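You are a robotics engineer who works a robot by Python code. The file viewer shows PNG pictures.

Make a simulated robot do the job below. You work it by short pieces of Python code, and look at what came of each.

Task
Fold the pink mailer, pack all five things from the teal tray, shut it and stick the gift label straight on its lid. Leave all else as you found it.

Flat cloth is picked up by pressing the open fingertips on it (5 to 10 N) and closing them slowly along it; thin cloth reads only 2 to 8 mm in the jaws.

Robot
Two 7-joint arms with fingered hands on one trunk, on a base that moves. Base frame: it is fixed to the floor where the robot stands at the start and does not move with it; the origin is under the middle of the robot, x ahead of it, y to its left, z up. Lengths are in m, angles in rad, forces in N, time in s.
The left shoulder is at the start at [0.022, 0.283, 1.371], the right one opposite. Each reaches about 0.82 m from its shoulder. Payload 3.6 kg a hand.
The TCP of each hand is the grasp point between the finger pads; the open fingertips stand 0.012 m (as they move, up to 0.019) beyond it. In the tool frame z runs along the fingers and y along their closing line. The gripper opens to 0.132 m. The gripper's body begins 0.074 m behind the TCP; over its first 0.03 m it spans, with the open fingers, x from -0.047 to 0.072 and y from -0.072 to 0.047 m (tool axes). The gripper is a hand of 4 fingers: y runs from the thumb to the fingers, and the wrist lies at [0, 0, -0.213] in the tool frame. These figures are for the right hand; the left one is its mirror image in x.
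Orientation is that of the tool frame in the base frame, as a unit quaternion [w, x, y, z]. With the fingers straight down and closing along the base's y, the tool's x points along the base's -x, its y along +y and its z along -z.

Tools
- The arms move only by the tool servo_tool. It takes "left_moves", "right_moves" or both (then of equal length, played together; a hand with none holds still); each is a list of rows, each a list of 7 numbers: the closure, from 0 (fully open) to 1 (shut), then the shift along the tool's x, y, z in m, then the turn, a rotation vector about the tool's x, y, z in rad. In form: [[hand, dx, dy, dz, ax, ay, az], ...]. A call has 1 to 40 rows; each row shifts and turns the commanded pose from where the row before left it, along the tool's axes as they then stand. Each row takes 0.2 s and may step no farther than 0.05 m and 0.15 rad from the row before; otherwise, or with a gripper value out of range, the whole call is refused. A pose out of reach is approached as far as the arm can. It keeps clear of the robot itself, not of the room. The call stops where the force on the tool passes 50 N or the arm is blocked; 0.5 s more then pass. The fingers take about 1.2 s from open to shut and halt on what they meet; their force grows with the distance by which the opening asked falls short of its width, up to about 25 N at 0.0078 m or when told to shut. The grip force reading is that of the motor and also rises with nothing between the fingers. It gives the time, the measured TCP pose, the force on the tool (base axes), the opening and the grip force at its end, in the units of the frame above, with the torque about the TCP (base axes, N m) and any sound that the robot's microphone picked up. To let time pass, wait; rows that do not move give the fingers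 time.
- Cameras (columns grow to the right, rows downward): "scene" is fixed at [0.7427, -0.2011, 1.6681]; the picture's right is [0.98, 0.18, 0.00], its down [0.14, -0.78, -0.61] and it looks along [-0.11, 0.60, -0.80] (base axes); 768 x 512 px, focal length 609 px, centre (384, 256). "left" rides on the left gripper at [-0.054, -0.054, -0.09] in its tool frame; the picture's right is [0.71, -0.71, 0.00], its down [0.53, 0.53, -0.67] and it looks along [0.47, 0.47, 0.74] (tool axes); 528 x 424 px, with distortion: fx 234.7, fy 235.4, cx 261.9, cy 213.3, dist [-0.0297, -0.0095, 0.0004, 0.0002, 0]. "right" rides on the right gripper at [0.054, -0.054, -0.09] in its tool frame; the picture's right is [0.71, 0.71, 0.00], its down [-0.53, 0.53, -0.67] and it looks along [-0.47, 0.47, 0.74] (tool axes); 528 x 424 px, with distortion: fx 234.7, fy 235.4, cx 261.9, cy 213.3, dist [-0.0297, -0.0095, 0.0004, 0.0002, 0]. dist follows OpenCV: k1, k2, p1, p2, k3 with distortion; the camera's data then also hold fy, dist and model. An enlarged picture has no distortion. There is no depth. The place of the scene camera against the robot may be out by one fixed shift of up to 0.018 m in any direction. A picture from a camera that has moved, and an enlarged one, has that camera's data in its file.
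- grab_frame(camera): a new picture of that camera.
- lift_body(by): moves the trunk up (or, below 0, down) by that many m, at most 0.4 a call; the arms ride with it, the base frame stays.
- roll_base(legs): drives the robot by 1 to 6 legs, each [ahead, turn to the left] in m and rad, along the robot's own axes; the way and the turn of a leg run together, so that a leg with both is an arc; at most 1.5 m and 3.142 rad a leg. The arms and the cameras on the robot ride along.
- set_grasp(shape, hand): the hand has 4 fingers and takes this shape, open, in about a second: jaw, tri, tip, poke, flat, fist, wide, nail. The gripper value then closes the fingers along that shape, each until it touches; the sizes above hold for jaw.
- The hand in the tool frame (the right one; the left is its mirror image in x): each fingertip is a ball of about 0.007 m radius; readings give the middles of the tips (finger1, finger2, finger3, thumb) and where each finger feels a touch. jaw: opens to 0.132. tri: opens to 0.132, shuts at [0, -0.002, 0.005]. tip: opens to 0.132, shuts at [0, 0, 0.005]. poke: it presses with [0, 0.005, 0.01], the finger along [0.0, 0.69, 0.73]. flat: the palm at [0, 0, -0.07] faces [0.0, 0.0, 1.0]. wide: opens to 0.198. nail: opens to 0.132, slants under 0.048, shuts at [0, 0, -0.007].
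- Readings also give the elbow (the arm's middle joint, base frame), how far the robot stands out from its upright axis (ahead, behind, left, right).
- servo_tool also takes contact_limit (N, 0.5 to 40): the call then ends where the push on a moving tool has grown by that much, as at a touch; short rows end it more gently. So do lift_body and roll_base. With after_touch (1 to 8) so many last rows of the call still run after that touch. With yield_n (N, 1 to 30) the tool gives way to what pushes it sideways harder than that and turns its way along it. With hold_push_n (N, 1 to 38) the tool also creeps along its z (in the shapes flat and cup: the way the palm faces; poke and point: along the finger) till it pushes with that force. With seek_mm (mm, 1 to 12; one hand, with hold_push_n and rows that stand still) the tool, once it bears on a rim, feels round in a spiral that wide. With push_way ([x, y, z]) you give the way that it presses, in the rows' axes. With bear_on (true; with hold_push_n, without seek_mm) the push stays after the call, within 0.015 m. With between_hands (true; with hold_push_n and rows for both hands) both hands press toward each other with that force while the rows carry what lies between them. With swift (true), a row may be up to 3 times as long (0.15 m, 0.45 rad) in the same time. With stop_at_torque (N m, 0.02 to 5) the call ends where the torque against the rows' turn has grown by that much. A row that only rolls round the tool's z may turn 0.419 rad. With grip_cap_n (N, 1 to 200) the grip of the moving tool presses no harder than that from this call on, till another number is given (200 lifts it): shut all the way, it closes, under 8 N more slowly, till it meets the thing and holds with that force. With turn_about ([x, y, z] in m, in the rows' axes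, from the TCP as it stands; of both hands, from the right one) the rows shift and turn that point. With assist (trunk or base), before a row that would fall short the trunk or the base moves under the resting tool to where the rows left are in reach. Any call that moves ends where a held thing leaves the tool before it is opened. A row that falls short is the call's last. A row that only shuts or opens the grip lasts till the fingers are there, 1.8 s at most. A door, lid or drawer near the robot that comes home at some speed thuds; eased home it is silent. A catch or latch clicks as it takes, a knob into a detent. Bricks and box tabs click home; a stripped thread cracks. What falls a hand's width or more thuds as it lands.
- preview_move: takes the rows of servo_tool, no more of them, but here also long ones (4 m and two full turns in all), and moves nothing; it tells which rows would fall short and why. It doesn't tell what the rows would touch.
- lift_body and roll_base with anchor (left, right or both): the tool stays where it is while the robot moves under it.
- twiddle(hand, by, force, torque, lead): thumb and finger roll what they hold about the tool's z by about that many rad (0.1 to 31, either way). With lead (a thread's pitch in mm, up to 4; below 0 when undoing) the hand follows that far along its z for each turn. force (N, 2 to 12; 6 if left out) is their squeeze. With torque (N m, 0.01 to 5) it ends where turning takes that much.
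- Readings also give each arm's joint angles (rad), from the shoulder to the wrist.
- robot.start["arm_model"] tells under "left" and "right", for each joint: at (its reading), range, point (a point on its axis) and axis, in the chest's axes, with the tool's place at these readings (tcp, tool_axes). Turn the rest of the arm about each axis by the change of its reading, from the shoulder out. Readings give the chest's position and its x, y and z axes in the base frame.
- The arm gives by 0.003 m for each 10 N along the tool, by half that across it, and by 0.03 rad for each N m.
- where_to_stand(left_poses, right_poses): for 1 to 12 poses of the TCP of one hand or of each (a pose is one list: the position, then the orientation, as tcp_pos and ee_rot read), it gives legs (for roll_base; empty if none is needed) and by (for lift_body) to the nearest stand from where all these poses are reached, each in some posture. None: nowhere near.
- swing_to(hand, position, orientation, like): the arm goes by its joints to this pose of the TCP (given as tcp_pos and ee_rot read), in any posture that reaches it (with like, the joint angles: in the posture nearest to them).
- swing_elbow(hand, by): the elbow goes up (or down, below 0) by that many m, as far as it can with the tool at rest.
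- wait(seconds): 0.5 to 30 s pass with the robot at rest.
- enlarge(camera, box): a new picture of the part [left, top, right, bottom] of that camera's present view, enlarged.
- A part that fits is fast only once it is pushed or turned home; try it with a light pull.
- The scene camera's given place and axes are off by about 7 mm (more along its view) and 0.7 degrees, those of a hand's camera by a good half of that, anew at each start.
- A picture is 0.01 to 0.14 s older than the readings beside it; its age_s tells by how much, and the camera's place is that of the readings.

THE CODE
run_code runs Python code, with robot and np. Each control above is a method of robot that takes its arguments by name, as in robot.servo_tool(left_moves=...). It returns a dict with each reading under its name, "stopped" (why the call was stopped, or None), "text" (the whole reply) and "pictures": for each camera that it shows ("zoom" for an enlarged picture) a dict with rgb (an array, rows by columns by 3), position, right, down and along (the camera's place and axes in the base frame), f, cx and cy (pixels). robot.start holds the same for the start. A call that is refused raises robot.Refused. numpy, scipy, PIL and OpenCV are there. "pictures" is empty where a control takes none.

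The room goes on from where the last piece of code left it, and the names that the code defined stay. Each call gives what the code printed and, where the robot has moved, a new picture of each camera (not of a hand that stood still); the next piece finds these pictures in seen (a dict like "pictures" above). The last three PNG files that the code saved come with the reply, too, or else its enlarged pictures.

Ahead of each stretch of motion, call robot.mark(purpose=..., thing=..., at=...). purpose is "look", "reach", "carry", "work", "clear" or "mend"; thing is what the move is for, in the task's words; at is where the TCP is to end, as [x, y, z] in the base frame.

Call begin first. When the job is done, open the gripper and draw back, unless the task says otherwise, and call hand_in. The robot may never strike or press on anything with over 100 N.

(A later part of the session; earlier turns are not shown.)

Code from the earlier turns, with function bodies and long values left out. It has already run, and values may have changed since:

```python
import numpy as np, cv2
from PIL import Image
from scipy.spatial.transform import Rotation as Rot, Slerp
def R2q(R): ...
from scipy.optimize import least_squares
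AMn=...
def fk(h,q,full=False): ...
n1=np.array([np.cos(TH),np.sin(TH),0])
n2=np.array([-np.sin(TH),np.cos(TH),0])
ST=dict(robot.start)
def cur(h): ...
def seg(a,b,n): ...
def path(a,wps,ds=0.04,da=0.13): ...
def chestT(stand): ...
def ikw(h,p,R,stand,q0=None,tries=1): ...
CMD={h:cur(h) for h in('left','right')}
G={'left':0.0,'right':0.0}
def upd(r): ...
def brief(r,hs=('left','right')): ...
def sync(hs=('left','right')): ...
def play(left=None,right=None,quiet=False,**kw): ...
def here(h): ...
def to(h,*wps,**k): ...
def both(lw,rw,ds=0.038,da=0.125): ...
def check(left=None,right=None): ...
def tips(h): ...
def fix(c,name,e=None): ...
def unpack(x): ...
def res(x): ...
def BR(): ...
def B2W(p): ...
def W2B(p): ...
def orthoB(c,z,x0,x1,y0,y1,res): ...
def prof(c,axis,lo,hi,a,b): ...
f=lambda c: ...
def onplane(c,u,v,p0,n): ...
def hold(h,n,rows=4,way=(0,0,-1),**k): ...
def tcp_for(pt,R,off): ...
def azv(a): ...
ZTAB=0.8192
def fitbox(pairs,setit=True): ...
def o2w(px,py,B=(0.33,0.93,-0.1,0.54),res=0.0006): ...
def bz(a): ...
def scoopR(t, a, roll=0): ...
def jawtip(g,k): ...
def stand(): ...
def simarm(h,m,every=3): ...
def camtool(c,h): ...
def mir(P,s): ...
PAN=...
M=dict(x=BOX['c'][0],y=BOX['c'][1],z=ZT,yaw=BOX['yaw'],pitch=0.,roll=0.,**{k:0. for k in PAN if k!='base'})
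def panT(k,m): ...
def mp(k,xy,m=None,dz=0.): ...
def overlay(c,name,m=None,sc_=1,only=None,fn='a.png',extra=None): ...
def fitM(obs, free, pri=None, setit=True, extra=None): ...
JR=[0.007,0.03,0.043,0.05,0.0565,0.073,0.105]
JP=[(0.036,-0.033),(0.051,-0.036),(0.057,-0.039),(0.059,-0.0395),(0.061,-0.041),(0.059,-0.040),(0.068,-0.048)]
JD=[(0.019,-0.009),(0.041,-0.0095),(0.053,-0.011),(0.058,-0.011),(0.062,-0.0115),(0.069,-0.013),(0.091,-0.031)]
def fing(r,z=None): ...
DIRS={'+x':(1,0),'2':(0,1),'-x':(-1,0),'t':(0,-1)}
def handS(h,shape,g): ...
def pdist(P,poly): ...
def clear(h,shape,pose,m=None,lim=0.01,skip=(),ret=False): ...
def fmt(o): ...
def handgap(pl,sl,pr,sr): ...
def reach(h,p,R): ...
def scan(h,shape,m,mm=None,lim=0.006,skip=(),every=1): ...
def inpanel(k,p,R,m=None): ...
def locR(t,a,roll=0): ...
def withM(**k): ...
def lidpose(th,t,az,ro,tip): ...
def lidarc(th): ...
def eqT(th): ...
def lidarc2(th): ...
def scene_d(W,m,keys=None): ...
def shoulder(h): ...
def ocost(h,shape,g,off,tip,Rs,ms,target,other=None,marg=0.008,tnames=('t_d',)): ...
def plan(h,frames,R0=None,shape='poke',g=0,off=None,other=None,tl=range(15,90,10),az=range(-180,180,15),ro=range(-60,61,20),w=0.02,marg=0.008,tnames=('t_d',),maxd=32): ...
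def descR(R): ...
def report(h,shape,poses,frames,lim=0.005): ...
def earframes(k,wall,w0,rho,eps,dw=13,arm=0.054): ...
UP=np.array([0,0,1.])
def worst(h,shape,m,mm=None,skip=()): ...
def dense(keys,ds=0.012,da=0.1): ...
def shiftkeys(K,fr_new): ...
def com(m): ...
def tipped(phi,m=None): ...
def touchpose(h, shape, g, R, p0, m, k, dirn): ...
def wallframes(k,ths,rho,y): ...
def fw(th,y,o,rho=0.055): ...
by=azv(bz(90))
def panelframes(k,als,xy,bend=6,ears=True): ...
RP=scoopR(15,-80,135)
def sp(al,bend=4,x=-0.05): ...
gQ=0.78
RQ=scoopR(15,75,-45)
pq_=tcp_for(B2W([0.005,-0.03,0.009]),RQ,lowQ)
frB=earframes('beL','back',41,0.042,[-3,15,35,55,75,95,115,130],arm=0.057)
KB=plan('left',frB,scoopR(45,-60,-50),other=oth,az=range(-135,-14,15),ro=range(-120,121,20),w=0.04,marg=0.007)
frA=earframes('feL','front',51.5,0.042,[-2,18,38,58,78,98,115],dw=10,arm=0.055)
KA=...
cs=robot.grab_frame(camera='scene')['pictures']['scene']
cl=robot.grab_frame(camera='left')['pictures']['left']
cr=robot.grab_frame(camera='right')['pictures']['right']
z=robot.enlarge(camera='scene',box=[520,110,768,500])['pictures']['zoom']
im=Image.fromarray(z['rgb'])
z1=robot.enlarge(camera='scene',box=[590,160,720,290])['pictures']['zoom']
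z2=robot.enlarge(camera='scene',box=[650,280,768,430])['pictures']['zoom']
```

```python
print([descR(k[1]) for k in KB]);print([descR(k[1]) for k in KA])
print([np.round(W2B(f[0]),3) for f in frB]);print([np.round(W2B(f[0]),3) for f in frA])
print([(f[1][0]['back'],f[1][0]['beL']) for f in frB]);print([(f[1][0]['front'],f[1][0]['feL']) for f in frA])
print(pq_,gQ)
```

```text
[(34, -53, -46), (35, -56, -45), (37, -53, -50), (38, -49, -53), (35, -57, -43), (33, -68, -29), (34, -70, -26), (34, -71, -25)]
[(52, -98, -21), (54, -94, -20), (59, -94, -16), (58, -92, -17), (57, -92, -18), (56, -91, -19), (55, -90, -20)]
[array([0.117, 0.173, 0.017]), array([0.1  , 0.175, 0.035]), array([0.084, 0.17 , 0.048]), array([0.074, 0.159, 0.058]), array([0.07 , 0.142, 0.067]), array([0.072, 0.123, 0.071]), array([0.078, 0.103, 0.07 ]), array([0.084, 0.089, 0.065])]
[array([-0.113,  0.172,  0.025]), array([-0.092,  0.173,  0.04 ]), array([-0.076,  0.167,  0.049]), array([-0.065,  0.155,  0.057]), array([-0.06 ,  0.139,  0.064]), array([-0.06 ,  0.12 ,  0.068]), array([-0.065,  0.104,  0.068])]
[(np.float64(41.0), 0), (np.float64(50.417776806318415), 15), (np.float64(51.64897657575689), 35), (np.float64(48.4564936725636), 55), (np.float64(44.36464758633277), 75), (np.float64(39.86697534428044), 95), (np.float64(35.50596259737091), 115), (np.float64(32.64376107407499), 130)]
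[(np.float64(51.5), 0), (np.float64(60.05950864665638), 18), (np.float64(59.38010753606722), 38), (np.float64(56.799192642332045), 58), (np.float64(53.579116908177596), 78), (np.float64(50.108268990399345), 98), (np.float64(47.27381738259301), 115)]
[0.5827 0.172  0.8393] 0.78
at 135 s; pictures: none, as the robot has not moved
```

```python
_oc=ocost
WV=[0.28]
def ocost(h,shape,g,off,tip,Rs,ms,target,other=None,marg=0.008,tnames=('t_d',)):
    c=_oc(h,shape,g,off,tip,Rs,ms,target,other,marg,tnames)
    if h=='left':
        wr=tip-Rs@off-0.213*Rs[:,:,2];c=c+(np.maximum(wr@n2-WV[0],0)*150)**2
    return c
def simq(h,m,q=None):
    q=ST[h+'_joint angles'] if q is None else q;out=[]
    for (p,R,g) in m:
        q,e,el=ikw(h,p,R,stand(),q);out.append((q,e,el))
    return out
oth=('right','jaw',(pq_,RQ,gQ))
for wv in (0.25,0.29):
    WV[0]=wv
    KB=plan('left',frB,R0=RP,other=oth,ro=range(-80,81,20),az=range(-135,60,15))
    KA=plan('left',frA,R0=KB[-1][1],other=oth,ro=range(-80,81,20),az=range(-135,60,15))
    report('left','poke',KB,frB);report('left','poke',KA,frA)
    m=path(here('left'),[(here('left')[0]+[0,0,0.08],RP,0),(KB[0][0]+0.06*by+[0,0,0.06],KB[0][1],0)]+KB+[(KB[-1][0]+0.06*by+[0,0,0.04],KB[-1][1],0),(KA[0][0]+0.06*by+[0,0,0.02],KA[0][1],0)]+KA)
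    simarm('left',m,3)
```

```text
plan: [((25, -45, -60), 77.1), ((15, -60, -40), 3.3), ((15, -30, -60), 0.7), ((15, -15, -80), 0.4), ((25, -30, -80), 5.5), ((15, -45, -60), 2.8), ((15, -75, -20), 0.7), ((15, -90, 0), 0.0)]
plan: [((75, -30, -20), 16.3), ((75, -30, -20), 3.6), ((75, -30, -20), 1.7), ((75, -30, -20), 3.7), ((65, -45, -40), 14.8), ((55, -60, -40), 11.8), ((45, -75, -40), 2.7)]
0 (27, -48, -54) [0.1165 0.1767 0.0205] t_d/beL:-3 t_m/beL:-2 +x_d/beL:3
1 (20, -51, -44) [0.0993 0.178  0.0387] t_d/beL:-1 t_m/beL:2
2 (21, -42, -53) [0.083  0.173  0.0514] t_d/beL:1
3 (22, -23, -72) [0.0728 0.1613 0.0622] t_d/beL:1
4 (24, -23, -80) [0.0688 0.145  0.0707] t_d/beL:1
5 (19, -46, -54) [0.0711 0.126  0.0751] t_d/beL:1
6 (15, -79, -16) [0.078  0.106  0.0741] t_d/beL:1
7 (16, -89, -5) [0.0846 0.092  0.0691] t_d/beL:1
0 (73, -27, -6) [-0.117   0.174   0.0242] t_d/feL:3
1 (74, -26, -13) [-0.096   0.1753  0.0391] t_d/feL:1
2 (73, -28, -18) [-0.0802  0.1699  0.0484] t_d/feL:1
3 (74, -31, -24) [-0.0691  0.1587  0.057 ] t_d/feL:1
4 (67, -41, -35) [-0.0628  0.1432  0.0646] t_d/feL:1
5 (46, -63, -36) [-0.0614  0.1246  0.0701] t_d/feL:1
6 (40, -80, -33) [-0.0646  0.108   0.0702] t_d/feL:1
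0 [ 0.43 -0.08 -0.25  1.75  0.28 -1.98  1.59] e0.0002 elbow u0.355 v0.191 z0.947
3 [ 0.6   0.24 -0.45  1.82  0.68 -1.94  1.67] e0.0000 elbow u0.409 v0.275 z0.982
6 [ 0.62  0.37 -0.51  1.83  0.75 -1.87  1.33] e0.0000 elbow u0.415 v0.313 z0.997
9 [ 0.63  0.51 -0.55  1.86  0.81 -1.77  0.97] e0.0000 elbow u0.414 v0.350 z1.013
12 [ 0.62  0.64 -0.59  1.87  0.86 -1.65  0.59] e0.0000 elbow u0.408 v0.385 z1.030
15 [ 0.61  0.76 -0.61  1.87  0.92 -1.51  0.19] e0.0000 elbow u0.398 v0.417 z1.048
18 [ 0.6   0.87 -0.63  1.84  0.99 -1.36 -0.24] e0.0000 elbow u0.386 v0.443 z1.066
21 [ 0.59  0.96 -0.64  1.78  1.1  -1.22 -0.72] e0.0000 elbow u0.375 v0.463 z1.084
24 [ 0.59  0.95 -0.68  1.7   1.14 -1.13 -1.03] e0.0000 elbow u0.376 v0.460 z1.080
27 [ 0.62  0.83 -0.75  1.66  1.03 -1.17 -0.89] e0.0000 elbow u0.393 v0.431 z1.059
30 [ 0.65  0.84 -0.81  1.92  0.81 -1.38 -0.56] e0.0001 elbow u0.398 v0.431 z1.065
33 [ 0.7   0.81 -0.83  1.91  0.88 -1.38 -0.64] e0.0000 elbow u0.412 v0.421 z1.069
36 [ 0.81  0.69 -0.79  1.64  1.16 -1.47 -0.69] e0.0000 elbow u0.444 v0.384 z1.073
39 [ 0.81  0.8  -0.7   1.64  1.3  -1.54 -0.75] e0.0000 elbow u0.436 v0.412 z1.093
42 [ 0.4   0.96 -0.52  2.04  1.15 -1.2  -0.49] e0.0000 elbow u0.331 v0.473 z1.059
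45 [-0.09  0.97 -0.35  2.27  0.84 -0.82 -0.29] e0.0000 elbow u0.204 v0.487 z1.033
48 [-0.54  0.76 -0.25  2.31  0.58 -0.4  -0.27] e0.0001 elbow u0.070 v0.438 z1.017
51 [-0.72  0.53 -0.32  2.21  0.48 -0.09 -0.36] e0.0000 elbow u0.009 v0.366 z1.004
54 [-0.59  0.43 -0.34  2.23  0.35 -0.25 -0.48] e0.0000 elbow u0.040 v0.344 z0.971
57 [-0.41  0.64 -0.41  2.27  0.37 -0.39 -0.54] e0.0000 elbow u0.100 v0.407 z0.977
60 [-0.16  0.88 -0.52  2.32  0.55 -0.6  -0.55] e0.0000 elbow u0.180 v0.466 z1.009
63 [ 0.16  1.03 -0.68  2.3   0.87 -0.81 -0.64] e0.0000 elbow u0.268 v0.490 z1.049
66 [ 0.39  1.04 -0.8   2.21  1.17 -0.89 -0.89] e0.0000 elbow u0.320 v0.486 z1.070
plan: [((35, -60, -40), 62.3), ((35, -60, -40), 3.6), ((35, -45, -60), 1.1), ((35, -45, -60), 7.9), ((35, -60, -40), 5.6), ((35, -75, -20), 0.1), ((35, -75, -20), 0.0), ((35, -75, -20), 0.0)]
plan: [((75, -45, -20), 14.0), ((65, -45, -20), 4.4), ((65, -45, -20), 1.2), ((65, -45, -20), 0.0), ((55, -60, -20), 0.0), ((55, -75, -20), 0.5), ((55, -90, -20), 0.0)]
0 (34, -53, -46) [0.1163 0.1771 0.02  ] t_d/beL:-1 t_m/beL:1 +x_d/beL:4
1 (32, -59, -40) [0.0993 0.1787 0.038 ] t_d/beL:1 t_m/beL:5
2 (30, -48, -51) [0.0829 0.1735 0.0509] t_d/beL:1
3 (31, -34, -65) [0.0726 0.1619 0.0616] t_d/beL:1
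4 (34, -52, -49) [0.069  0.1461 0.0697] t_d/beL:1
5 (33, -74, -23) [0.0714 0.127  0.074 ] t_d/beL:1
6 (34, -75, -20) [0.0776 0.107  0.0729] t_d/beL:1
7 (34, -76, -20) [0.0842 0.0929 0.0681] t_d/beL:1
0 (72, -42, -22) [-0.1159  0.1754  0.0244] t_d/feL:3
1 (70, -40, -22) [-0.095   0.1764  0.0394] t_d/feL:1
2 (66, -42, -22) [-0.0793  0.1709  0.0491] t_d/feL:1
3 (61, -48, -22) [-0.068   0.1596  0.058 ] t_d/feL:1
4 (58, -57, -22) [-0.062   0.1436  0.0652] t_d/feL:1
5 (54, -73, -19) [-0.0613  0.125   0.0692] t_d/feL:1
6 (53, -91, -12) [-0.0644  0.1085  0.069 ] t_d/feL:1
0 [ 0.43 -0.08 -0.25  1.75  0.28 -1.98  1.59] e0.0002 elbow u0.355 v0.191 z0.947
3 [ 0.59  0.24 -0.46  1.83  0.66 -1.93  1.67] e0.0000 elbow u0.407 v0.277 z0.981
6 [ 0.6   0.39 -0.52  1.87  0.72 -1.83  1.33] e0.0000 elbow u0.409 v0.320 z0.994
9 [ 0.59  0.54 -0.56  1.91  0.77 -1.7   0.96] e0.0000 elbow u0.403 v0.362 z1.010
12 [ 0.57  0.68 -0.58  1.93  0.83 -1.54  0.57] e0.0000 elbow u0.391 v0.401 z1.027
15 [ 0.54  0.82 -0.59  1.92  0.91 -1.35  0.14] e0.0000 elbow u0.376 v0.436 z1.047
18 [ 0.52  0.94 -0.6   1.86  1.04 -1.17 -0.34] e0.0000 elbow u0.362 v0.462 z1.068
21 [ 0.51  1.02 -0.61  1.76  1.23 -1.03 -0.9 ] e0.0000 elbow u0.353 v0.479 z1.086
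24 [ 0.53  0.92 -0.69  1.66  1.18 -0.96 -1.04] e0.0000 elbow u0.365 v0.457 z1.063
27 [ 0.54  0.93 -0.74  1.85  1.   -1.07 -0.81] e0.0001 elbow u0.367 v0.458 z1.067
30 [ 0.54  0.93 -0.74  1.93  1.   -1.04 -0.77] e0.0000 elbow u0.367 v0.458 z1.067
33 [ 0.65  0.82 -0.74  1.72  1.3  -1.11 -0.83] e0.0000 elbow u0.402 v0.427 z1.064
36 [ 0.65  0.94 -0.66  1.74  1.43 -1.16 -0.9 ] e0.0000 elbow u0.391 v0.454 z1.088
39 [ 0.09  1.1  -0.49  2.13  1.21 -0.66 -0.74] e0.0001 elbow u0.249 v0.506 z1.070
42 [-0.44  1.1  -0.43  2.21  1.06 -0.06 -0.81] e0.0000 elbow u0.121 v0.504 z1.078
45 [-0.52  0.8  -0.5   2.15  1.02 -0.02 -1.02] e0.0000 elbow u0.075 v0.442 z1.018
48 [-0.45  0.57 -0.23  2.27  0.89 -0.61 -0.91] e0.0000 elbow u0.088 v0.392 z0.971
51 [-0.25  0.67 -0.27  2.26  0.99 -0.82 -0.89] e0.0000 elbow u0.152 v0.423 z0.973
54 [ 0.01  0.79 -0.37  2.13  1.33 -0.99 -1.06] e0.0000 elbow u0.232 v0.448 z0.992
56 [ 0.14  0.78 -0.43  2.02  1.49 -1.12 -1.15] e0.0000 elbow u0.270 v0.445 z0.996
at 135 s; pictures: none, as the robot has not moved
```

```python
import time,scipy.sparse as sp
def handG(h,shape,g):
    g0=np.floor(g*50)/50;t=(g-g0)*50;a=handS(h,shape,g0);b=handS(h,shape,g0+0.02)
    return a[0]*(1-t)+b[0]*t,a[1],a[2]
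TIPI={k:i*14+12 for i,k in enumerate(DIRS)}
def allS(h,shape,ps):
    C,Rr,N=handG(h,shape,ps[2]);return ps[0]+C@ps[1].T,Rr,N
def prepM(m): return {k:panT(k,m) for k in PAN}
POLY={k:np.array(PAN[k][3]) for k in PAN};PLO={k:POLY[k].min(0)-0.07 for k in PAN};PHI={k:POLY[k].max(0)+0.07 for k in PAN}
def sdist(W,T):
    out=[]
    for k in PAN:
        R,t=T[k];Q=(W-t)@R;near=(np.abs(Q[:,2])<0.07)&(Q[:,:2]>PLO[k]).all(1)&(Q[:,:2]<PHI[k]).all(1);d=np.full(len(W),0.1)
        if near.any(): d[near]=pdist(Q[near],POLY[k])
        out.append(d)
    out.append(np.hypot(np.maximum(0.452-W@n1,0),np.maximum(W[:,2]-ZTAB,0)));out.append(0.46-W@n2)
    return np.array(out)
KEYS=list(PAN)+['table','wall']
def armres(h,p,R):
    wr=p-0.213*R[:,2];sh=shoulder(h);d=np.linalg.norm(wr-sh);c,Rc=chestT(stand());lw=(wr-c)@Rc
    fa=(wr-sh)/d;fa[2]+=0.55;fa/=np.linalg.norm(fa);ang=np.degrees(np.arccos(np.clip(fa@R[:,2],-1,1)))
    return [max(d-0.57,0)*400,max(0.3-d,0)*400,max(0.19-np.hypot(lw[0],lw[1]*0.9),0)*300,max(0.915-wr[2],0)*200,max(ang-105,0)/3,max(wr@n2-WV[0],0)*100 if h=='left' else 0]
def opt(h,shape,frs,init,other=None,marg=0.006,wp=60,wr=0.12,wg=4,nfev=40,verbose=True):
    n=len(frs);N=np.array(handS(h,shape,0.5)[2]);oth=allS(*other) if other else None
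    for f in frs:
        f['T']=[prepM(m) for m in [f['m']]+f.get('alt',[])];mg=np.full((len(KEYS),len(N)),f.get('marg',marg))
        mg[:,[s.endswith('_d') for s in N]]=min(0.003,f.get('marg',marg))
        for fg,ks in f.get('ok',{}).items():
            for k in ks: mg[KEYS.index(k),N==fg+'_d']=-0.001;mg[KEYS.index(k),N==fg+'_m']=0.001
        for k in f.get('ignore',()): mg[KEYS.index(k)]=-1
        f['mg']=mg
    def pose(x,i): return (init[i][0]+x[:3]*0.01,Rot.from_rotvec(x[3:6]*0.1).as_matrix()@init[i][1],init[i][2]+x[6]*0.1)
    def fres(x,i):
        f=frs[i];ps=pose(x,i);W,Rr,_=allS(h,shape,ps);o=[]
        v=0
        for T in f['T']: v=np.maximum(v,np.maximum(f['mg']-(sdist(W,T)-Rr),0).max(0))
        if oth is not None: v=np.maximum(v,0.012-(np.linalg.norm(W[:,None]-oth[0][None],axis=2)-oth[1][None]).min(1)+Rr)
        o+=list(v*600)
        for (fg,k,side,lo,hi,*gap) in f.get('touch',[]):
            R,t=f['T'][0][k];q=(W[TIPI[fg]]-t)@R;gp=gap[0] if gap else (0,0)
            dz=(q[2] if side>0 else -q[2]-0.0024)-0.0082
            o+=[(dz-np.clip(dz,*gp))*1500]+list((q[:2]-np.clip(q[:2],lo,hi))*600)
        if 'fn' in f: o+=list(f['fn'](ps,W,f))
        o+=armres(h,ps[0],ps[1])+[max(-ps[2],0)*200,max(ps[2]-1,0)*200]
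        return np.array(o,float)
    def sres(X):
        P=[pose(X[i*7:i*7+7],i) for i in range(n)];o=[]
        for a,b in zip(P[:-1],P[1:]): o+=list((b[0]-a[0])*wp)+list(np.degrees(Rot.from_matrix(b[1]@a[1].T).as_rotvec())*wr)+[(b[2]-a[2])*wg]
        return np.array(o)
    def res(X): return np.concatenate([fres(X[i*7:i*7+7],i) for i in range(n)]+[sres(X)])
    def jac(X):
        B=[];e=1e-3
        for i in range(n):
            x=X[i*7:i*7+7];r0=fres(x,i);B.append(np.array([(fres(x+e*np.eye(7)[j],i)-r0)/e for j in range(7)]).T)
        J=sp.block_diag(B).toarray()
        if n>1:
            s0=sres(X);J=np.r_[J,np.array([(sres(X+e*np.eye(7*n)[j])-s0)/e for j in range(7*n)]).T]
        return J
    so=least_squares(res,np.zeros(7*n),jac,max_nfev=nfev)
    P=[pose(so.x[i*7:i*7+7],i) for i in range(n)];cs=[float((fres(so.x[i*7:i*7+7],i)**2).sum()) for i in range(n)]
    if verbose: show(h,shape,P,frs,cs,other)
    return P,2*so.cost
def show(h,shape,P,frs,cs=None,other=None):
    for i,(ps,f) in enumerate(zip(P,frs)):
        W,_,_=allS(h,shape,ps);s=''
        for (fg,k,*_) in f.get('touch',[]):
            R,t=panT(k,f['m']);q=(W[TIPI[fg]]-t)@R;s+=' %s@%s(%.0f,%.0f,%.0f)'%(fg,k,*(q*1000))
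        print(i,'c%.1f'%(cs[i] if cs else 0),descR(ps[1]),np.round(W2B(ps[0]),3),'g%.2f'%ps[2],s,'|',fmt(clear(h,shape,ps,f['m'],0.004)),handgap(*((ps,shape,other[2],other[1]) if h=='left' else (other[2],other[1],ps,shape))) if other else '')
print(np.array(handS('left','jaw',0.5)[2])[[12,26,40,54]], handS('left','jaw',0.5)[0][[12,26,40,54]])
# which fingers are which in the present left pose
for k in DIRS: print(k,np.round(W2B(allS('left','jaw',here('left'))[0][TIPI[k]]),3))
print('cam',np.round(W2B(allS('left','jaw',here('left'))[0][-3]),3))
print(JR,JP,JD)
```

```text
['+x_d' '2_d' '-x_d' 't_d'] [[ 0.041   0.      0.0045]
 [ 0.      0.041   0.0045]
 [-0.041   0.      0.0045]
 [ 0.     -0.041   0.0045]]
+x [-0.008  0.032  0.008]
2 [0.023 0.037 0.008]
-x [0.028 0.007 0.016]
t [-0.003  0.002  0.016]
cam [ 0.018 -0.032  0.138]
[0.007, 0.03, 0.043, 0.05, 0.0565, 0.073, 0.105] [(0.036, -0.033), (0.051, -0.036), (0.057, -0.039), (0.059, -0.0395), (0.061, -0.041), (0.059, -0.04), (0.068, -0.048)] [(0.019, -0.009), (0.041, -0.0095), (0.053, -0.011), (0.058, -0.011), (0.062, -0.0115), (0.069, -0.013), (0.091, -0.031)]
at 135 s; pictures: none, as the robot has not moved
```

```python
gQ=0.78;RQ=scoopR(15,55,-25)
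pq_=touchpose('right','jaw',gQ,RQ,B2W([-0.003,-0.045,0.05]),M,'base',-UP)
oth=('right','jaw',(pq_,RQ,gQ))
print(W2B(pq_),fmt(clear('right','jaw',oth[2],withM(back=90,lid=10,beR=88,oR=49),0.012)),'cam',W2B(allS(*oth)[0][-3]),reach('right',pq_,RQ))
WV[0]=0.34
def pinchfr(w,e,gap=(0,0),rho=0.036,arm=0.052,tol=0.003):
    m=withM(back=w,beL=e,lid=6+4*(w-41)/49,beR=75+13*max(w-70,0)/20)
    def fn(ps,W,f):
        R,t=f['T'][0]['beL'];q=(W[[TIPI[k] for k in DIRS]].mean(0)-t)@R;d=q[:2]-[0.0765+rho,0.117+arm]
        return list((d-np.clip(d,-tol,tol))*800)+[(q[2]+0.0012)*1500]
    lo=(0.085,0.135);hi=(0.14,0.187)
    return dict(m=m,ok={k:['beL'] for k in DIRS},touch=[(k,'beL',s,lo,hi,gap) for k,s in(('t',-1),('+x',-1),('-x',1),('2',1))],fn=fn)
seq=[(41,0),(50,15),(59,35),(68,55),(77,75),(84,97),(89,120)]
frs=[pinchfr(w,e,(0,0.006 if e<50 else 0.003)) for w,e in seq]
ini=[]
for (w,e),(t,a,th) in zip(seq,[(52,-95,45),(46,-90,55),(40,-80,75),(34,-65,95),(28,-45,118),(24,-20,142),(22,0,165)]):
    R=scoopR(t,a,th-a-180);ini.append((mp('beL',(0.0765+0.036,0.169),withM(back=w,beL=e))-R[:,2]*0.005,R,0.88))
t0=time.time();KE,c=opt('left','jaw',frs,ini,oth);print(c,time.time()-t0)
```

```text
[-0.003  -0.045   0.0178] t_d/base:-0 t_d/table:2 -x_d/base:3 -x_d/table:5 +x_d/base:8 +x_d/table:10 2_d/base:11 cam [-0.0985 -0.0447  0.1109] q[ 1.1   0.35 -1.36  1.55  1.05 -1.18  0.81] e0.0001 elbow z1.097 v-0.355
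0 c0.1 (44, -49, -23) [0.105 0.171 0.028] g0.74  t@beL(102,187,-11) +x@beL(137,178,-11) -x@beL(95,158,8) 2@beL(129,149,9) | t_d/beL:-1 +x_d/beL:-1 -x_d/beL:0 2_d/beL:1 t_d/table:2 (np.float64(0.178), '2_m', '2_m')
1 c0.0 (45, -45, -24) [0.087 0.167 0.036] g0.77  t@beL(96,181,-12) +x@beL(128,173,-14) -x@beL(92,159,12) 2@beL(124,151,10) | t_d/beL:-1 2_d/beL:1 +x_d/beL:2 +x_m/beL:4 -x_d/beL:4 (np.float64(0.17), '2_m', '2_m')
2 c0.0 (45, -41, -24) [0.068 0.16  0.045] g0.83  t@beL(97,176,-12) +x@beL(123,168,-15) -x@beL(96,164,13) 2@beL(122,156,9) | 2_d/beL:1 t_d/beL:1 (np.float64(0.157), '-x_m', '+x_m')
3 c0.0 (46, -38, -25) [0.05  0.148 0.048] g0.88  t@beL(99,172,-11) +x@beL(118,163,-14) -x@beL(101,169,11) 2@beL(120,160,8) | 2_d/beL:0 t_d/beL:0 -x_d/beL:3 +x_d/beL:3 (np.float64(0.14), '-x_m', '+x_m')
4 c0.0 (46, -34, -21) [0.036 0.133 0.048] g0.88  t@beL(100,171,-11) +x@beL(118,159,-14) -x@beL(105,173,11) 2@beL(123,160,8) | t_d/beL:0 2_d/beL:0 +x_d/beL:3 -x_d/beL:3 (np.float64(0.118), '-x_m', '+x_m')
5 c0.0 (46, -30, -15) [0.029 0.114 0.046] g0.85  t@beL(102,171,-12) +x@beL(119,154,-13) -x@beL(110,178,11) 2@beL(128,160,9) | t_d/beL:1 2_d/beL:1 +x_d/beL:3 -x_d/beL:3 2_m/beL:3 (np.float64(0.092), '-x_m', '+x_m')
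6 c0.1 (46, -26, -8) [0.031 0.095 0.043] g0.83  t@beL(101,171,-14) +x@beL(118,149,-11) -x@beL(113,183,8) 2@beL(130,161,11) | -x_d/beL:-1 +x_d/beL:-0 2_d/beL:2 t_d/beL:3 2_m/beL:4 (np.float64(0.067), '-x_m', '+x_m')
13.532823691401989 11.342581987380981
at 135 s; pictures: none, as the robot has not moved
```

```python
def pinchfr(w,e,g,rho=0.04,arm=0.053,tol=0.002,Rw=None):
    m=withM(back=w,beL=e,lid=6+4*(w-41)/49,beR=75+13*max(w-70,0)/20)
    def fn(ps,W,f):
        R,t=f['T'][0]['beL'];Q=(W[[TIPI[k] for k in('t','+x','-x','2')]]-t)@R;q=Q.mean(0);d=q[:2]-[0.0765+rho,0.117+arm]
        oop=np.degrees(np.arcsin((R.T@ps[1][:,2])[2]))
        o=list((d-np.clip(d,-tol,tol))*800)+[(q[2]+0.0012)*1500,(Q[0,2]-Q[1,2])*1500,(ps[2]-g)*200,(oop-np.clip(oop,-14,14))*0.6]
        if Rw is not None: o+=list(np.degrees(Rot.from_matrix(ps[1]@Rw.T).as_rotvec())*0.5)
        return o
    return dict(m=m,ok={k:['beL'] for k in DIRS},fn=fn)
seq=[(41,0),(50,15),(59,35),(68,55),(77,75),(84,97),(89,122)]
RE=scoopR(22,10,165-10-180)
frs=[pinchfr(w,e,0.88,Rw=RE if e>120 else None) for w,e in seq]
KE,c=opt('left','jaw',frs,ini,oth);print(c)
for ps,f in zip(KE,frs):
    p_,R_=inpanel('beL',ps[0],ps[1],f['m']);print(np.round(p_,3),'z',np.round(R_[:,2],2),'x',np.round(R_[:,0],2),'wrist v%.3f'%((ps[0]-0.213*ps[1][:,2])@n2))
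```

```text
0 c22.8 (55, -101, 2) [0.107 0.171 0.027] g0.88  | t_d/beL:1 +x_d/beL:1 2_d/beL:1 -x_d/beL:1 (np.float64(0.188), '2_d', '2_m')
1 c0.1 (45, -91, -4) [0.092 0.17  0.04 ] g0.88  | t_d/beL:1 2_d/beL:1 +x_d/beL:2 -x_d/beL:2 (np.float64(0.179), '2_d', '2_m')
2 c0.0 (39, -78, -9) [0.071 0.162 0.051] g0.88  | 2_d/beL:2 t_d/beL:2 -x_d/beL:2 +x_d/beL:2 (np.float64(0.166), '2_d', '2_m')
3 c0.0 (33, -63, -13) [0.052 0.149 0.054] g0.88  | 2_d/beL:2 t_d/beL:2 -x_d/beL:2 +x_d/beL:2 (np.float64(0.148), '2_d', '2_m')
4 c0.0 (27, -44, -17) [0.036 0.133 0.053] g0.88  | t_d/beL:2 2_d/beL:2 +x_d/beL:2 -x_d/beL:2 (np.float64(0.122), '-x_m', '+x_m')
5 c0.0 (24, -20, -21) [0.029 0.113 0.051] g0.88  | t_d/beL:2 2_d/beL:2 +x_d/beL:2 -x_d/beL:2 (np.float64(0.086), '-x_m', '+x_m')
6 c0.3 (22, 8, -24) [0.032 0.091 0.047] g0.88  | -x_d/beL:2 +x_d/beL:2 2_d/beL:2 t_d/beL:2 (np.float64(0.058), 'cam', 'body')
60.47668929412731
[0.118 0.171 0.   ] z [-0.5  -0.8  -0.33] x [ 0.72 -0.17 -0.67] wrist v0.367
[ 0.117  0.172 -0.   ] z [-0.55 -0.8  -0.24] x [ 0.68 -0.26 -0.69] wrist v0.342
[ 0.117  0.172 -0.001] z [-0.6  -0.79 -0.07] x [ 0.59 -0.39 -0.71] wrist v0.309
[ 0.118  0.171 -0.002] z [-0.69 -0.72  0.08] x [ 0.47 -0.53 -0.71] wrist v0.263
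[ 0.12   0.171 -0.002] z [-0.79 -0.59  0.17] x [ 0.32 -0.64 -0.7 ] wrist v0.209
[ 0.122  0.17  -0.002] z [-0.87 -0.46  0.19] x [ 0.21 -0.69 -0.7 ] wrist v0.149
[ 0.123  0.17  -0.002] z [-0.92 -0.36  0.16] x [ 0.16 -0.71 -0.69] wrist v0.087
at 135 s; pictures: none, as the robot has not moved
```

```python
def ikel(h,p,R,q0,ev,st=None):
    c,Rc=chestT(st or stand());m=AMn[h]
    def rs(q):
        pp,RR,pts,_=fk(h,q,True);el=Rc@pts[3]+c
        return np.r_[(Rc@pp+c-p)*1000,Rot.from_matrix(R@(Rc@RR).T).as_rotvec()*250,(el@n2-ev)*20]
    so=least_squares(rs,np.clip(q0,m['rng'][:,0]+.04,m['rng'][:,1]-.04),bounds=(m['rng'][:,0]+.03,m['rng'][:,1]-.03))
    q=so.x;return q,np.linalg.norm(so.fun[:6]),Rc@fk(h,q,True)[2][3]+c
def fkw(h,q):
    c,Rc=chestT(stand());pp,RR,pts,_=fk(h,q,True);return Rc@pp+c,Rc@RR,Rc@pts[3]+c
pre=(KE[0][0]-0.045*KE[0][1][:,2],KE[0][1],0.76)
up=(here('left')[0]+[0,0,0.115]+0.04*by,RP,0.76)
mid=(B2W([0.06,0.19,0.12]),KE[2][1],0.76)
m=path(here('left'),[up,mid,pre,KE[0]]+KE[1:]);S_=simq('left',m)
for i,(q,e,el) in enumerate(S_):
    if i%3==0: print(i,np.round(q,2),'%.4f v%.3f z%.3f'%(e,el@n2,el[2]))
for ev in(0.22,0.28,0.33):
    q,e,el=ikel('left',pre[0],pre[1],S_[-15][0],ev);print('ev',ev,np.round(q,2),round(e,2),np.round([el@n1,el@n2,el[2]],3))
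    for (q2,e2,el2) in simq('left',path(pre,KE),q)[::3]: print('   ',np.round(q2,2),'%.4f v%.3f z%.3f'%(e2,el2@n2,el2[2]))
```

```text
0 [ 0.4  -0.08 -0.23  1.75  0.26 -1.96  1.54] 0.0000 v0.194 z0.943
3 [ 0.64  0.36 -0.45  1.92  0.87 -1.97  2.03] 0.0000 v0.307 z1.001
6 [ 0.62  0.48 -0.48  1.98  0.9  -1.86  1.68] 0.0000 v0.343 z1.009
9 [ 0.58  0.6  -0.49  2.03  0.94 -1.71  1.32] 0.0000 v0.379 z1.018
12 [ 0.54  0.71 -0.49  2.05  1.   -1.56  0.92] 0.0000 v0.411 z1.029
15 [ 0.49  0.81 -0.47  2.04  1.1  -1.4   0.48] 0.0000 v0.438 z1.041
18 [ 0.46  0.89 -0.45  1.98  1.24 -1.28 -0.  ] 0.0000 v0.458 z1.053
21 [ 0.45  0.94 -0.43  1.89  1.4  -1.23 -0.52] 0.0000 v0.469 z1.063
24 [ 0.47  0.9  -0.43  1.64  1.61 -1.26 -1.06] 0.0000 v0.460 z1.059
27 [ 0.69  0.68 -0.47  0.88  1.84 -1.53 -1.67] 0.0000 v0.396 z1.054
30 [ 0.59  0.69 -0.5   1.15  1.74 -1.34 -1.49] 0.0002 v0.403 z1.035
33 [ 0.47  0.85 -0.57  1.66  1.42 -1.11 -0.94] 0.0001 v0.446 z1.042
36 [ 0.45  0.85 -0.65  1.95  0.98 -1.16 -0.29] 0.0000 v0.445 z1.038
39 [ 0.47  0.73 -0.7   2.04  0.68 -1.39  0.15] 0.0000 v0.415 z1.016
42 [ 0.5   0.56 -0.74  2.01  0.47 -1.64  0.51] 0.0000 v0.368 z0.993
45 [ 0.54  0.4  -0.75  1.91  0.33 -1.82  0.78] 0.0000 v0.320 z0.981
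ev 0.22 [ 0.7   0.26  0.53  0.89  0.83 -1.98 -1.78] 0.04 [0.436 0.3   1.013]
    [ 0.69  0.22  0.52  0.9   0.82 -1.94 -1.78] 0.0000 v0.290 z1.006
    [ 0.52  0.08  0.45  1.34  0.71 -1.92 -1.61] 0.0001 v0.256 z0.963
    [ 0.35 -0.07  0.35  1.78  0.47 -1.89 -1.34] 0.0000 v0.215 z0.934
    [ 0.24 -0.2   0.2   1.97  0.17 -1.84 -1.1 ] 0.0000 v0.175 z0.927
    [ 0.18 -0.33  0.07  2.02 -0.17 -1.76 -0.82] 0.0000 v0.132 z0.933
    [ 0.17 -0.37 -0.06  1.97 -0.4  -1.72 -0.42] 0.0000 v0.117 z0.938
ev 0.28 [ 0.7   0.26  0.53  0.89  0.83 -1.98 -1.78] 0.01 [0.436 0.3   1.013]
    [ 0.69  0.22  0.52  0.9   0.82 -1.94 -1.78] 0.0000 v0.290 z1.006
    [ 0.52  0.08  0.45  1.34  0.71 -1.92 -1.61] 0.0001 v0.256 z0.963
    [ 0.35 -0.07  0.35  1.78  0.47 -1.89 -1.34] 0.0000 v0.215 z0.934
    [ 0.24 -0.2   0.2   1.97  0.17 -1.84 -1.1 ] 0.0000 v0.175 z0.927
    [ 0.18 -0.33  0.07  2.02 -0.17 -1.76 -0.82] 0.0000 v0.132 z0.933
    [ 0.17 -0.37 -0.06  1.97 -0.4  -1.72 -0.42] 0.0000 v0.117 z0.938
ev 0.33 [ 0.66  0.37  0.25  0.88  1.13 -1.86 -1.7 ] 0.0 [0.426 0.33  1.015]
    [ 0.64  0.34  0.24  0.89  1.12 -1.83 -1.7 ] 0.0000 v0.320 z1.007
    [ 0.46  0.26  0.19  1.34  1.   -1.77 -1.47] 0.0000 v0.307 z0.965
    [ 0.29  0.18  0.1   1.78  0.74 -1.74 -1.1 ] 0.0000 v0.288 z0.935
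    [ 0.21  0.09 -0.02  1.97  0.42 -1.75 -0.79] 0.0000 v0.258 z0.922
    [ 0.19 -0.03 -0.14  2.02  0.08 -1.77 -0.49] 0.0000 v0.218 z0.918
    [ 0.2  -0.16 -0.21  1.97 -0.22 -1.79 -0.2 ] 0.0000 v0.177 z0.924
at 135 s; pictures: none, as the robot has not moved
```

```python
upL=(here('left')[0]+[0,0,0.115]+0.05*by,RP,0.78)
pr=here('right')
rw=[(pr[0]-0.025*pr[1][:,2]+[0,0,0.03],pr[1],0),(B2W([-0.07,-0.19,0.17]),seg((pr[0],pr[1],0),(pr[0],RQ,0),2)[0][1],0),(B2W([-0.02,-0.09,0.19]),RQ,0)]
A=both([(here('left')[0]+[0,0,0.06],RP,0.78),upL],rw)
print(len(A['left']));scan('right','poke',A['right']);scan('left','jaw',A['left'])
print([handgap(a,'jaw',b,'poke')[0] for a,b in zip(A['left'],A['right'])], handgap(upL,'jaw',(A['right'][-1][0],RQ,0),'jaw'))
print(fmt(clear('right','jaw',(A['right'][-1][0],RQ,0),lim=0.03)))
simarm('right',A['right'],2);check(**A)
q0=simq('left',A['left'])[-1][0];qpre,e,el=ikel('left',pre[0],pre[1],q0,0.33);print(np.round(qpre,2),e)
for t in np.linspace(0,1,11):
    p,R,el=fkw('left',q0+(qpre-q0)*t);print(np.round(W2B(p),3),descR(R),'v%.3f'%(el@n2),fmt(clear('left','jaw',(p,R,0.78),lim=0.03)),handgap((p,R,0.78),'jaw',(A['right'][-1][0],RQ,0),'jaw')[0])
```

```text
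10
[np.float64(0.2), np.float64(0.199), np.float64(0.185), np.float64(0.169), np.float64(0.157), np.float64(0.143), np.float64(0.12), np.float64(0.101), np.float64(0.082), np.float64(0.064)] (np.float64(0.061), 'cam', '2_m')

0 [ 0.91  1.36 -1.56  2.17  0.74  0.03  0.56] e0.0001 elbow u0.355 v-0.607 z1.199
2 [ 1.03  1.39 -1.54  2.3   0.82 -0.22  0.65] e0.0000 elbow u0.364 v-0.604 z1.223
4 [ 1.19  1.28 -1.49  2.38  0.96 -0.58  0.8 ] e0.0000 elbow u0.402 v-0.580 z1.237
6 [ 1.38  1.06 -1.47  2.29  1.16 -0.87  0.93] e0.0001 elbow u0.462 v-0.524 z1.250
8 [ 1.52  0.81 -1.47  2.07  1.39 -1.05  0.96] e0.0001 elbow u0.506 v-0.449 z1.266
9 [ 1.59  0.68 -1.47  1.91  1.5  -1.14  0.95] e0.0000 elbow u0.520 v-0.408 z1.273
PREVIEW: every row is in reach
[ 1.07  0.9  -1.6   0.9   2.83 -1.2  -1.99] 0.052631184356494436
[0.01  0.071 0.131] (15, -80, 135) v0.314  0.061
[-0.011  0.058  0.108] (17, -117, 144) v0.324  0.033
[-0.031  0.054  0.088] (23, -140, 143) v0.334  0.028
[-0.047  0.058  0.072] (31, -150, 132) v0.345  0.054
[-0.055  0.066  0.062] (39, -153, 117) v0.355  0.085
[-0.054  0.076  0.055] (46, -152, 101) v0.365 +x_d/base:27 +x_d/table:30 0.106
[-0.041  0.089  0.05 ] (52, -146, 83) v0.375 +x_d/base:22 +x_m/base:23 +x_d/table:24 +x_m/table:26 +x_m/oL:27 +x_d/oL:28 0.131
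[-0.017  0.105  0.047] (55, -138, 65) v0.385 +x_d/base:19 +x_m/base:21 +x_d/oL:21 +x_m/oL:21 +x_d/table:22 +x_m/table:23 t_d/oL:28 t_d/base:28 +x_p/oL:29 0.161
[0.018 0.129 0.045] (57, -128, 46) v0.396 +x_d/oL:21 +x_d/base:21 t_d/oL:21 +x_m/beL:22 +x_d/table:23 +x_p/beL:23 +x_m/oL:24 t_d/table:24 t_m/oL:24 +x_m/table:26 t_m/table:27 +x_m/base:27 t_d/base:29 0.189
[0.063 0.162 0.046] (56, -116, 25) v0.406 +x_m/beL:3 +x_p/beL:7 +x_d/beL:9 t_d/oL:19 t_d/bL:19 t_m/bL:20 t_m/oL:20 t_m/iL:20 t_d/iL:20 t_d/table:21 t_m/table:22 t_d/beL:22 t_m/beL:23 t_p/iL:28 +x_d/oL:28 t_p/table:30 0.223
[0.114 0.207 0.053] (55, -101, 2) v0.416 wrist/wall:15 +x_d/beL:16 t_d/beL:18 2_d/beL:25 -x_d/beL:26 t_d/table:26 t_m/table:27 0.268
at 135 s; pictures: scene
```

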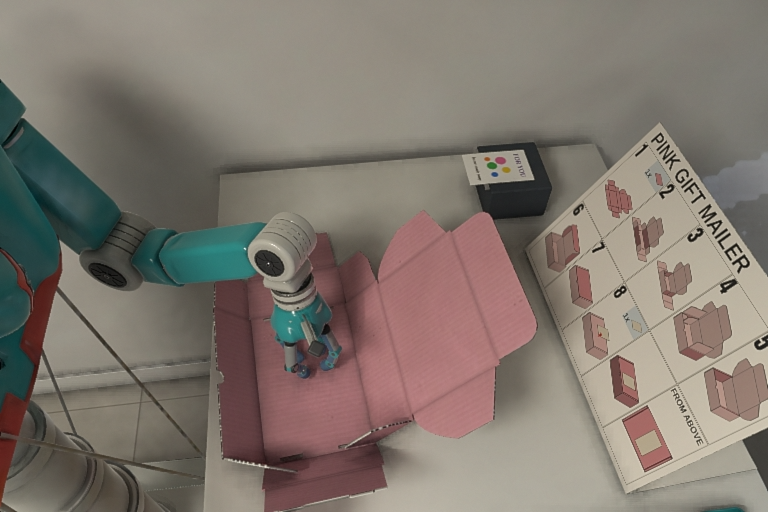

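```python
def mkK0(t):
    R=scoopR(t,-92,-2);return (mp('beL',(0.0765+0.041,0.171),M,-0.0012)-R[:,2]*0.005,R,0.82)
K0=mkK0(47);Rk,_=panT('beL',M)
print(fmt(clear('left','jaw',K0,lim=0.012)),np.round(inpanel('beL',K0[0],K0[1])[1],2))
pre=(K0[0]+Rk@np.array([0.008,0.036,0]),scoopR(43,-88,-4),0.76)
print(fmt(clear('left','jaw',pre,lim=0.05)),(pre[0]-0.213*pre[1][:,2])@n2)
p0=here('left')[0]
for nm,wps in dict(a=[(p0+[0,0,0.04],scoopR(16,-45,100),0.78),(B2W([0.02,0.08,0.10]),scoopR(28,-10,20),0.78),(B2W([0.06,0.17,0.11]),scoopR(32,-45,-20),0.78)],
   b=[(p0+[0,0,0.04],scoopR(20,-60,110),0.78),(B2W([0.02,0.08,0.085]),scoopR(30,-50,50),0.78),(B2W([0.06,0.18,0.10]),scoopR(35,-70,0),0.78)]).items():
    m=path(here('left'),wps+[pre,K0]+KE[1:]);S_=simq('left',m);print(nm,len(m),np.round([s[2]@n2 for s in S_],2))
```

```text
t_d/beL:2 2_d/beL:3 +x_d/beL:3 -x_d/beL:3 t_d/table:6 t_m/table:9 +x_m/beL:11 [[ 0.77  0.44 -0.47]
 [-0.06 -0.68 -0.73]
 [-0.64  0.59 -0.5 ]]
2_d/beL:4 t_d/table:9 -x_d/beL:15 t_m/table:15 +x_d/beL:18 -x_d/table:24 +x_d/table:27 -x_d/iL:27 -x_d/bL:28 2_m/beL:28 -x_d/oL:28 t_p/table:28 t_d/beL:29 -x_m/iL:36 t_d/iL:37 +x_m/beL:38 -x_m/beL:38 -x_m/table:38 t_m/iL:40 wrist/wall:40 -x_m/bL:41 2_d/table:42 +x_m/table:42 t_d/bL:43 t_d/oL:43 -x_m/oL:44 t_p/iL:48 0.37852947508254403
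a 40 [0.19 0.19 0.2  0.22 0.23 0.25 0.26 0.28 0.3  0.32 0.33 0.35 0.37 0.39 0.4  0.42 0.43 0.44 0.45 0.46 0.46 0.45 0.44 0.42 0.41 0.42 0.43 0.44 0.45
 0.45 0.44 0.44 0.43 0.41 0.4  0.38 0.37 0.35 0.33 0.32]
b 39 [0.2  0.2  0.21 0.23 0.25 0.26 0.28 0.3  0.31 0.33 0.34 0.36 0.37 0.38 0.4  0.41 0.42 0.42 0.43 0.43 0.42 0.41 0.4  0.39 0.4  0.41 0.41 0.42 0.41
 0.41 0.4  0.39 0.38 0.36 0.34 0.33 0.31 0.3  0.28]
at 135 s; pictures: none, as the robot has not moved
```

```python
pre=(K0[0]+Rk@np.array([0.010,0.038,0.002]),K0[1],0.72)
print(fmt(clear('left','jaw',pre,lim=0.012)),(pre[0]-0.213*pre[1][:,2])@n2)
w1=(B2W([0.03,0.11,0.11]),scoopR(28,-55,45),0.72)
A=both([(p0+[0,0,0.04],scoopR(18,-65,115),0.78),w1],rw)
print(len(A['left']));scan('right','poke',A['right']);scan('left','jaw',A['left'],lim=0.012)
print(min(handgap(a,'jaw',b,'poke')[0] for a,b in zip(A['left'],A['right'])), handgap(w1,'jaw',(A['right'][-1][0],RQ,0),'jaw'))
S_=simq('left',A['left']);print(np.round([s[2]@n2 for s in S_],2));q0=S_[-1][0]
w2=(pre[0]+[0,0,0.035]-0.005*by,scoopR(42,-88,-2),0.72)
qpre,e,el=ikel('left',w2[0],w2[1],np.array([0.66,0.37,0.25,0.88,1.13,-1.86,-1.7]),0.30);print(np.round(q0,2),np.round(qpre,2),e)
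for t in np.linspace(0,1,9):
    p,R,el=fkw('left',q0+(qpre-q0)*t);print(np.round(W2B(p),3),descR(R),'v%.3f'%(el@n2),fmt(clear('left','jaw',(p,R,0.72),lim=0.03)))
KE2=[K0]+KE[1:]
S_=simq('left',path(w2,[pre]+KE2),qpre);print(np.round([s[2]@n2 for s in S_],2));print(np.round([s[0][5] for s in S_],2),np.round(S_[-1][0],2))
```

```text
t_d/table:9 2_d/beL:10 0.392060614672885
11
0.128 (np.float64(0.103), 'cam', '+x_d')
[0.2  0.21 0.22 0.23 0.25 0.26 0.28 0.29 0.3  0.32 0.33]
[ 0.37  0.37 -0.26  2.06  0.7  -1.77  0.61] [ 0.56  0.24  0.36  1.33  0.83 -1.91 -1.45] 3.0491162662946487e-13
[0.03 0.11 0.11] (28, -55, 45) v0.331 
[0.051 0.128 0.107] (27, -57, 38) v0.327 
[0.069 0.145 0.103] (27, -61, 32) v0.323 
[0.084 0.161 0.099] (27, -66, 27) v0.320 
[0.095 0.176 0.094] (28, -71, 23) v0.316 
[0.103 0.188 0.089] (31, -76, 18) v0.312 
[0.109 0.197 0.084] (34, -81, 12) v0.308 
[0.113 0.204 0.078] (37, -85, 6) v0.304 
[0.115 0.208 0.072] (42, -88, -2) v0.300 t_d/beL:30
[0.31 0.29 0.28 0.27 0.26 0.25 0.24 0.22 0.21 0.2  0.19 0.17 0.16 0.15 0.13 0.12 0.11]
[-1.85 -1.81 -1.86 -1.85 -1.84 -1.83 -1.82 -1.81 -1.8  -1.8  -1.79 -1.78 -1.77 -1.75 -1.74 -1.74 -1.74] [ 0.2  -0.37 -0.13  1.89 -0.5  -1.74 -0.15]
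at 135 s; pictures: none, as the robot has not moved
```

```python
assert check(**A)
robot.mark(purpose='reach',thing='pink mailer: back-left ear (left hand) and floor (right hand)',at=[float(x) for x in w1[0]])
r=play(**A);sync()
r=upd(robot.set_grasp(shape='jaw',hand='right'));G['right']=0.;sync()
mR=to('right',(pq_+[0,0,0.07],RQ,0.7),(pq_+[0,0,0.004],RQ,gQ),ds=0.03)
scan('right','jaw',mR,lim=0.008);print([handgap(here('left'),'jaw',b,'jaw')[0] for b in mR])
print(W2B(cur('left')[0]),W2B(cur('right')[0]),descR(cur('right')[1]))
```

```text
PREVIEW: every row is in reach
t 138.2 stopped: None
left p [0.5538, 0.3, 0.924] F [0.0, 0.9, 0.7] T [-0.02, 0.02, -0.02] gap 0.0364 ff 0.1 q [0.367, 0.372, -0.257, 2.063, 0.693, -1.758, 0.606] elbow [0.2331 0.4166 0.9557] v=0.332
right p [0.5826, 0.0948, 1.0124] F [-0.1, -0.4, 0.0] T [-0.02, -0.03, 0.02] gap 0.0 ff 0.1 q [1.604, 0.686, -1.468, 1.934, 1.501, -1.143, 0.974] elbow [ 0.6172 -0.2413  1.2778] v=-0.408
  > left joints allow a turn about the tool's z of: [4.189, -2.793]
  > right joints allow a turn about the tool's z of: [2.094, -3.84]
6 t_d/base:4 t_d/table:6 -x_d/base:7
[np.float64(0.105), np.float64(0.098), np.float64(0.093), np.float64(0.088), np.float64(0.092), np.float64(0.098), np.float64(0.103)]
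[0.0308 0.1121 0.1025] [-0.021  -0.0885  0.1909] (15, 55, -25)
at 139 s; pictures: scene, right, left
```

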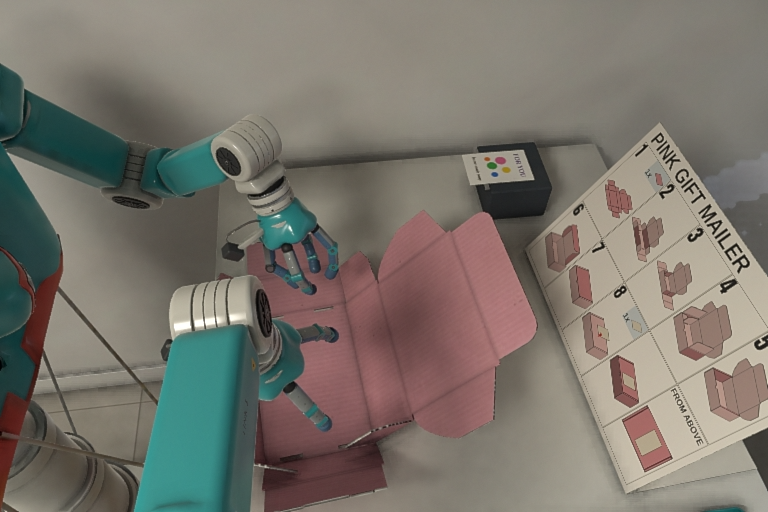

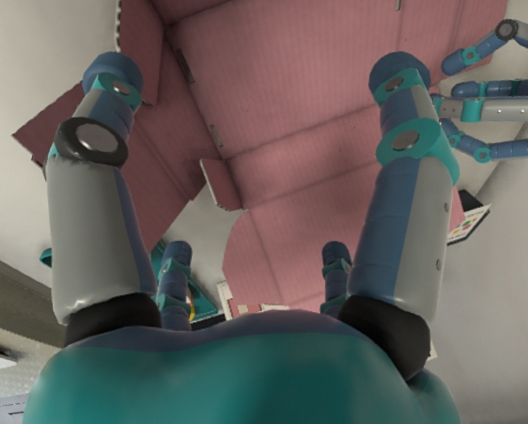

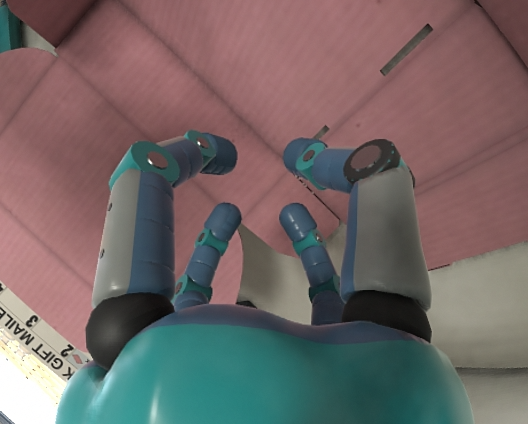

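```python
overlay(seen['left'],'left',sc_=2,fn='a.png')
assert check(right=mR)
robot.mark(purpose='work',thing='pink mailer: pin the floor',at=[float(x) for x in pq_])
r=play(right=mR);r=hold('right',20,5)
qpre,e,el=ikel('left',w2[0],w2[1],qpre,0.325)
robot.mark(purpose='reach',thing='pink mailer: back-left ear',at=[float(x) for x in w2[0]])
r=upd(robot.swing_to(hand='left',position=[float(x) for x in w2[0]],orientation=[float(x) for x in R2q(w2[1])],like=[float(x) for x in qpre]));brief(r);CMD['left']=(w2[0],w2[1]);print(np.round(qpre,2),cur('left')[0]-w2[0])
cl=robot.grab_frame(camera='left')['pictures']['left'];overlay(cl,'left',sc_=2,fn='b.png')
```

```text
PREVIEW: every row is in reach
t 141.0 stopped: None
left p [0.5538, 0.3, 0.924] F [-0.2, 0.8, 0.0] T [0.0, 0.01, -0.03] gap 0.0364 ff 0.0 q [0.367, 0.372, -0.257, 2.065, 0.693, -1.759, 0.606] elbow [0.2331 0.4166 0.9557] v=0.332
right p [0.5823, 0.1405, 0.8422] F [-0.1, 0.3, -0.4] T [-0.03, -0.01, 0.02] gap 0.0346 ff 17.5 q [1.354, 0.384, -1.646, 1.585, 1.21, -0.949, 0.967] elbow [ 0.6007 -0.177   1.1648] v=-0.342
  > right joints allow a turn about the tool's z of: [2.793, -4.014]
t 142.5 stopped: None
right p [0.5803, 0.1406, 0.8384] F [-1.5, -4.5, 21.1] T [-0.33, 0.15, 0.04] gap 0.0288 ff 0.0 q [1.344, 0.375, -1.648, 1.569, 1.206, -0.948, 0.96] elbow [ 0.6013 -0.177   1.1589] v=-0.342
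  > right_touch: [-, -, [-0.0197, -0.0041, 0.0117], [-0.004, -0.0178, 0.0111]]
  > right joints allow a turn about the tool's z of: [2.793, -4.014]
t 146.1 stopped: None
left p [0.5945, 0.4201, 0.8941] F [-0.3, -0.7, -0.9] T [-0.01, -0.01, -0.02] gap 0.0364 ff 0.0 q [0.529, 0.351, 0.213, 1.342, 1.005, -1.812, -1.363] elbow [0.2812 0.4277 0.9812] v=0.329
right p [0.5825, 0.1422, 0.841] F [1.2, 0.2, 19.4] T [-0.28, 0.16, 0.01] gap 0.0276 ff 0.0 q [1.347, 0.377, -1.644, 1.569, 1.21, -0.948, 0.956] elbow [ 0.6015 -0.175   1.161 ] v=-0.340
  > right_touch: [-, -, -, [-0.0034, -0.0214, 0.0117]]
[ 0.53  0.33  0.23  1.33  0.98 -1.83 -1.38] [-0.0001 -0.0001  0.0001]
at 146 s; pictures: scene, right, left, a.png, b.png
```

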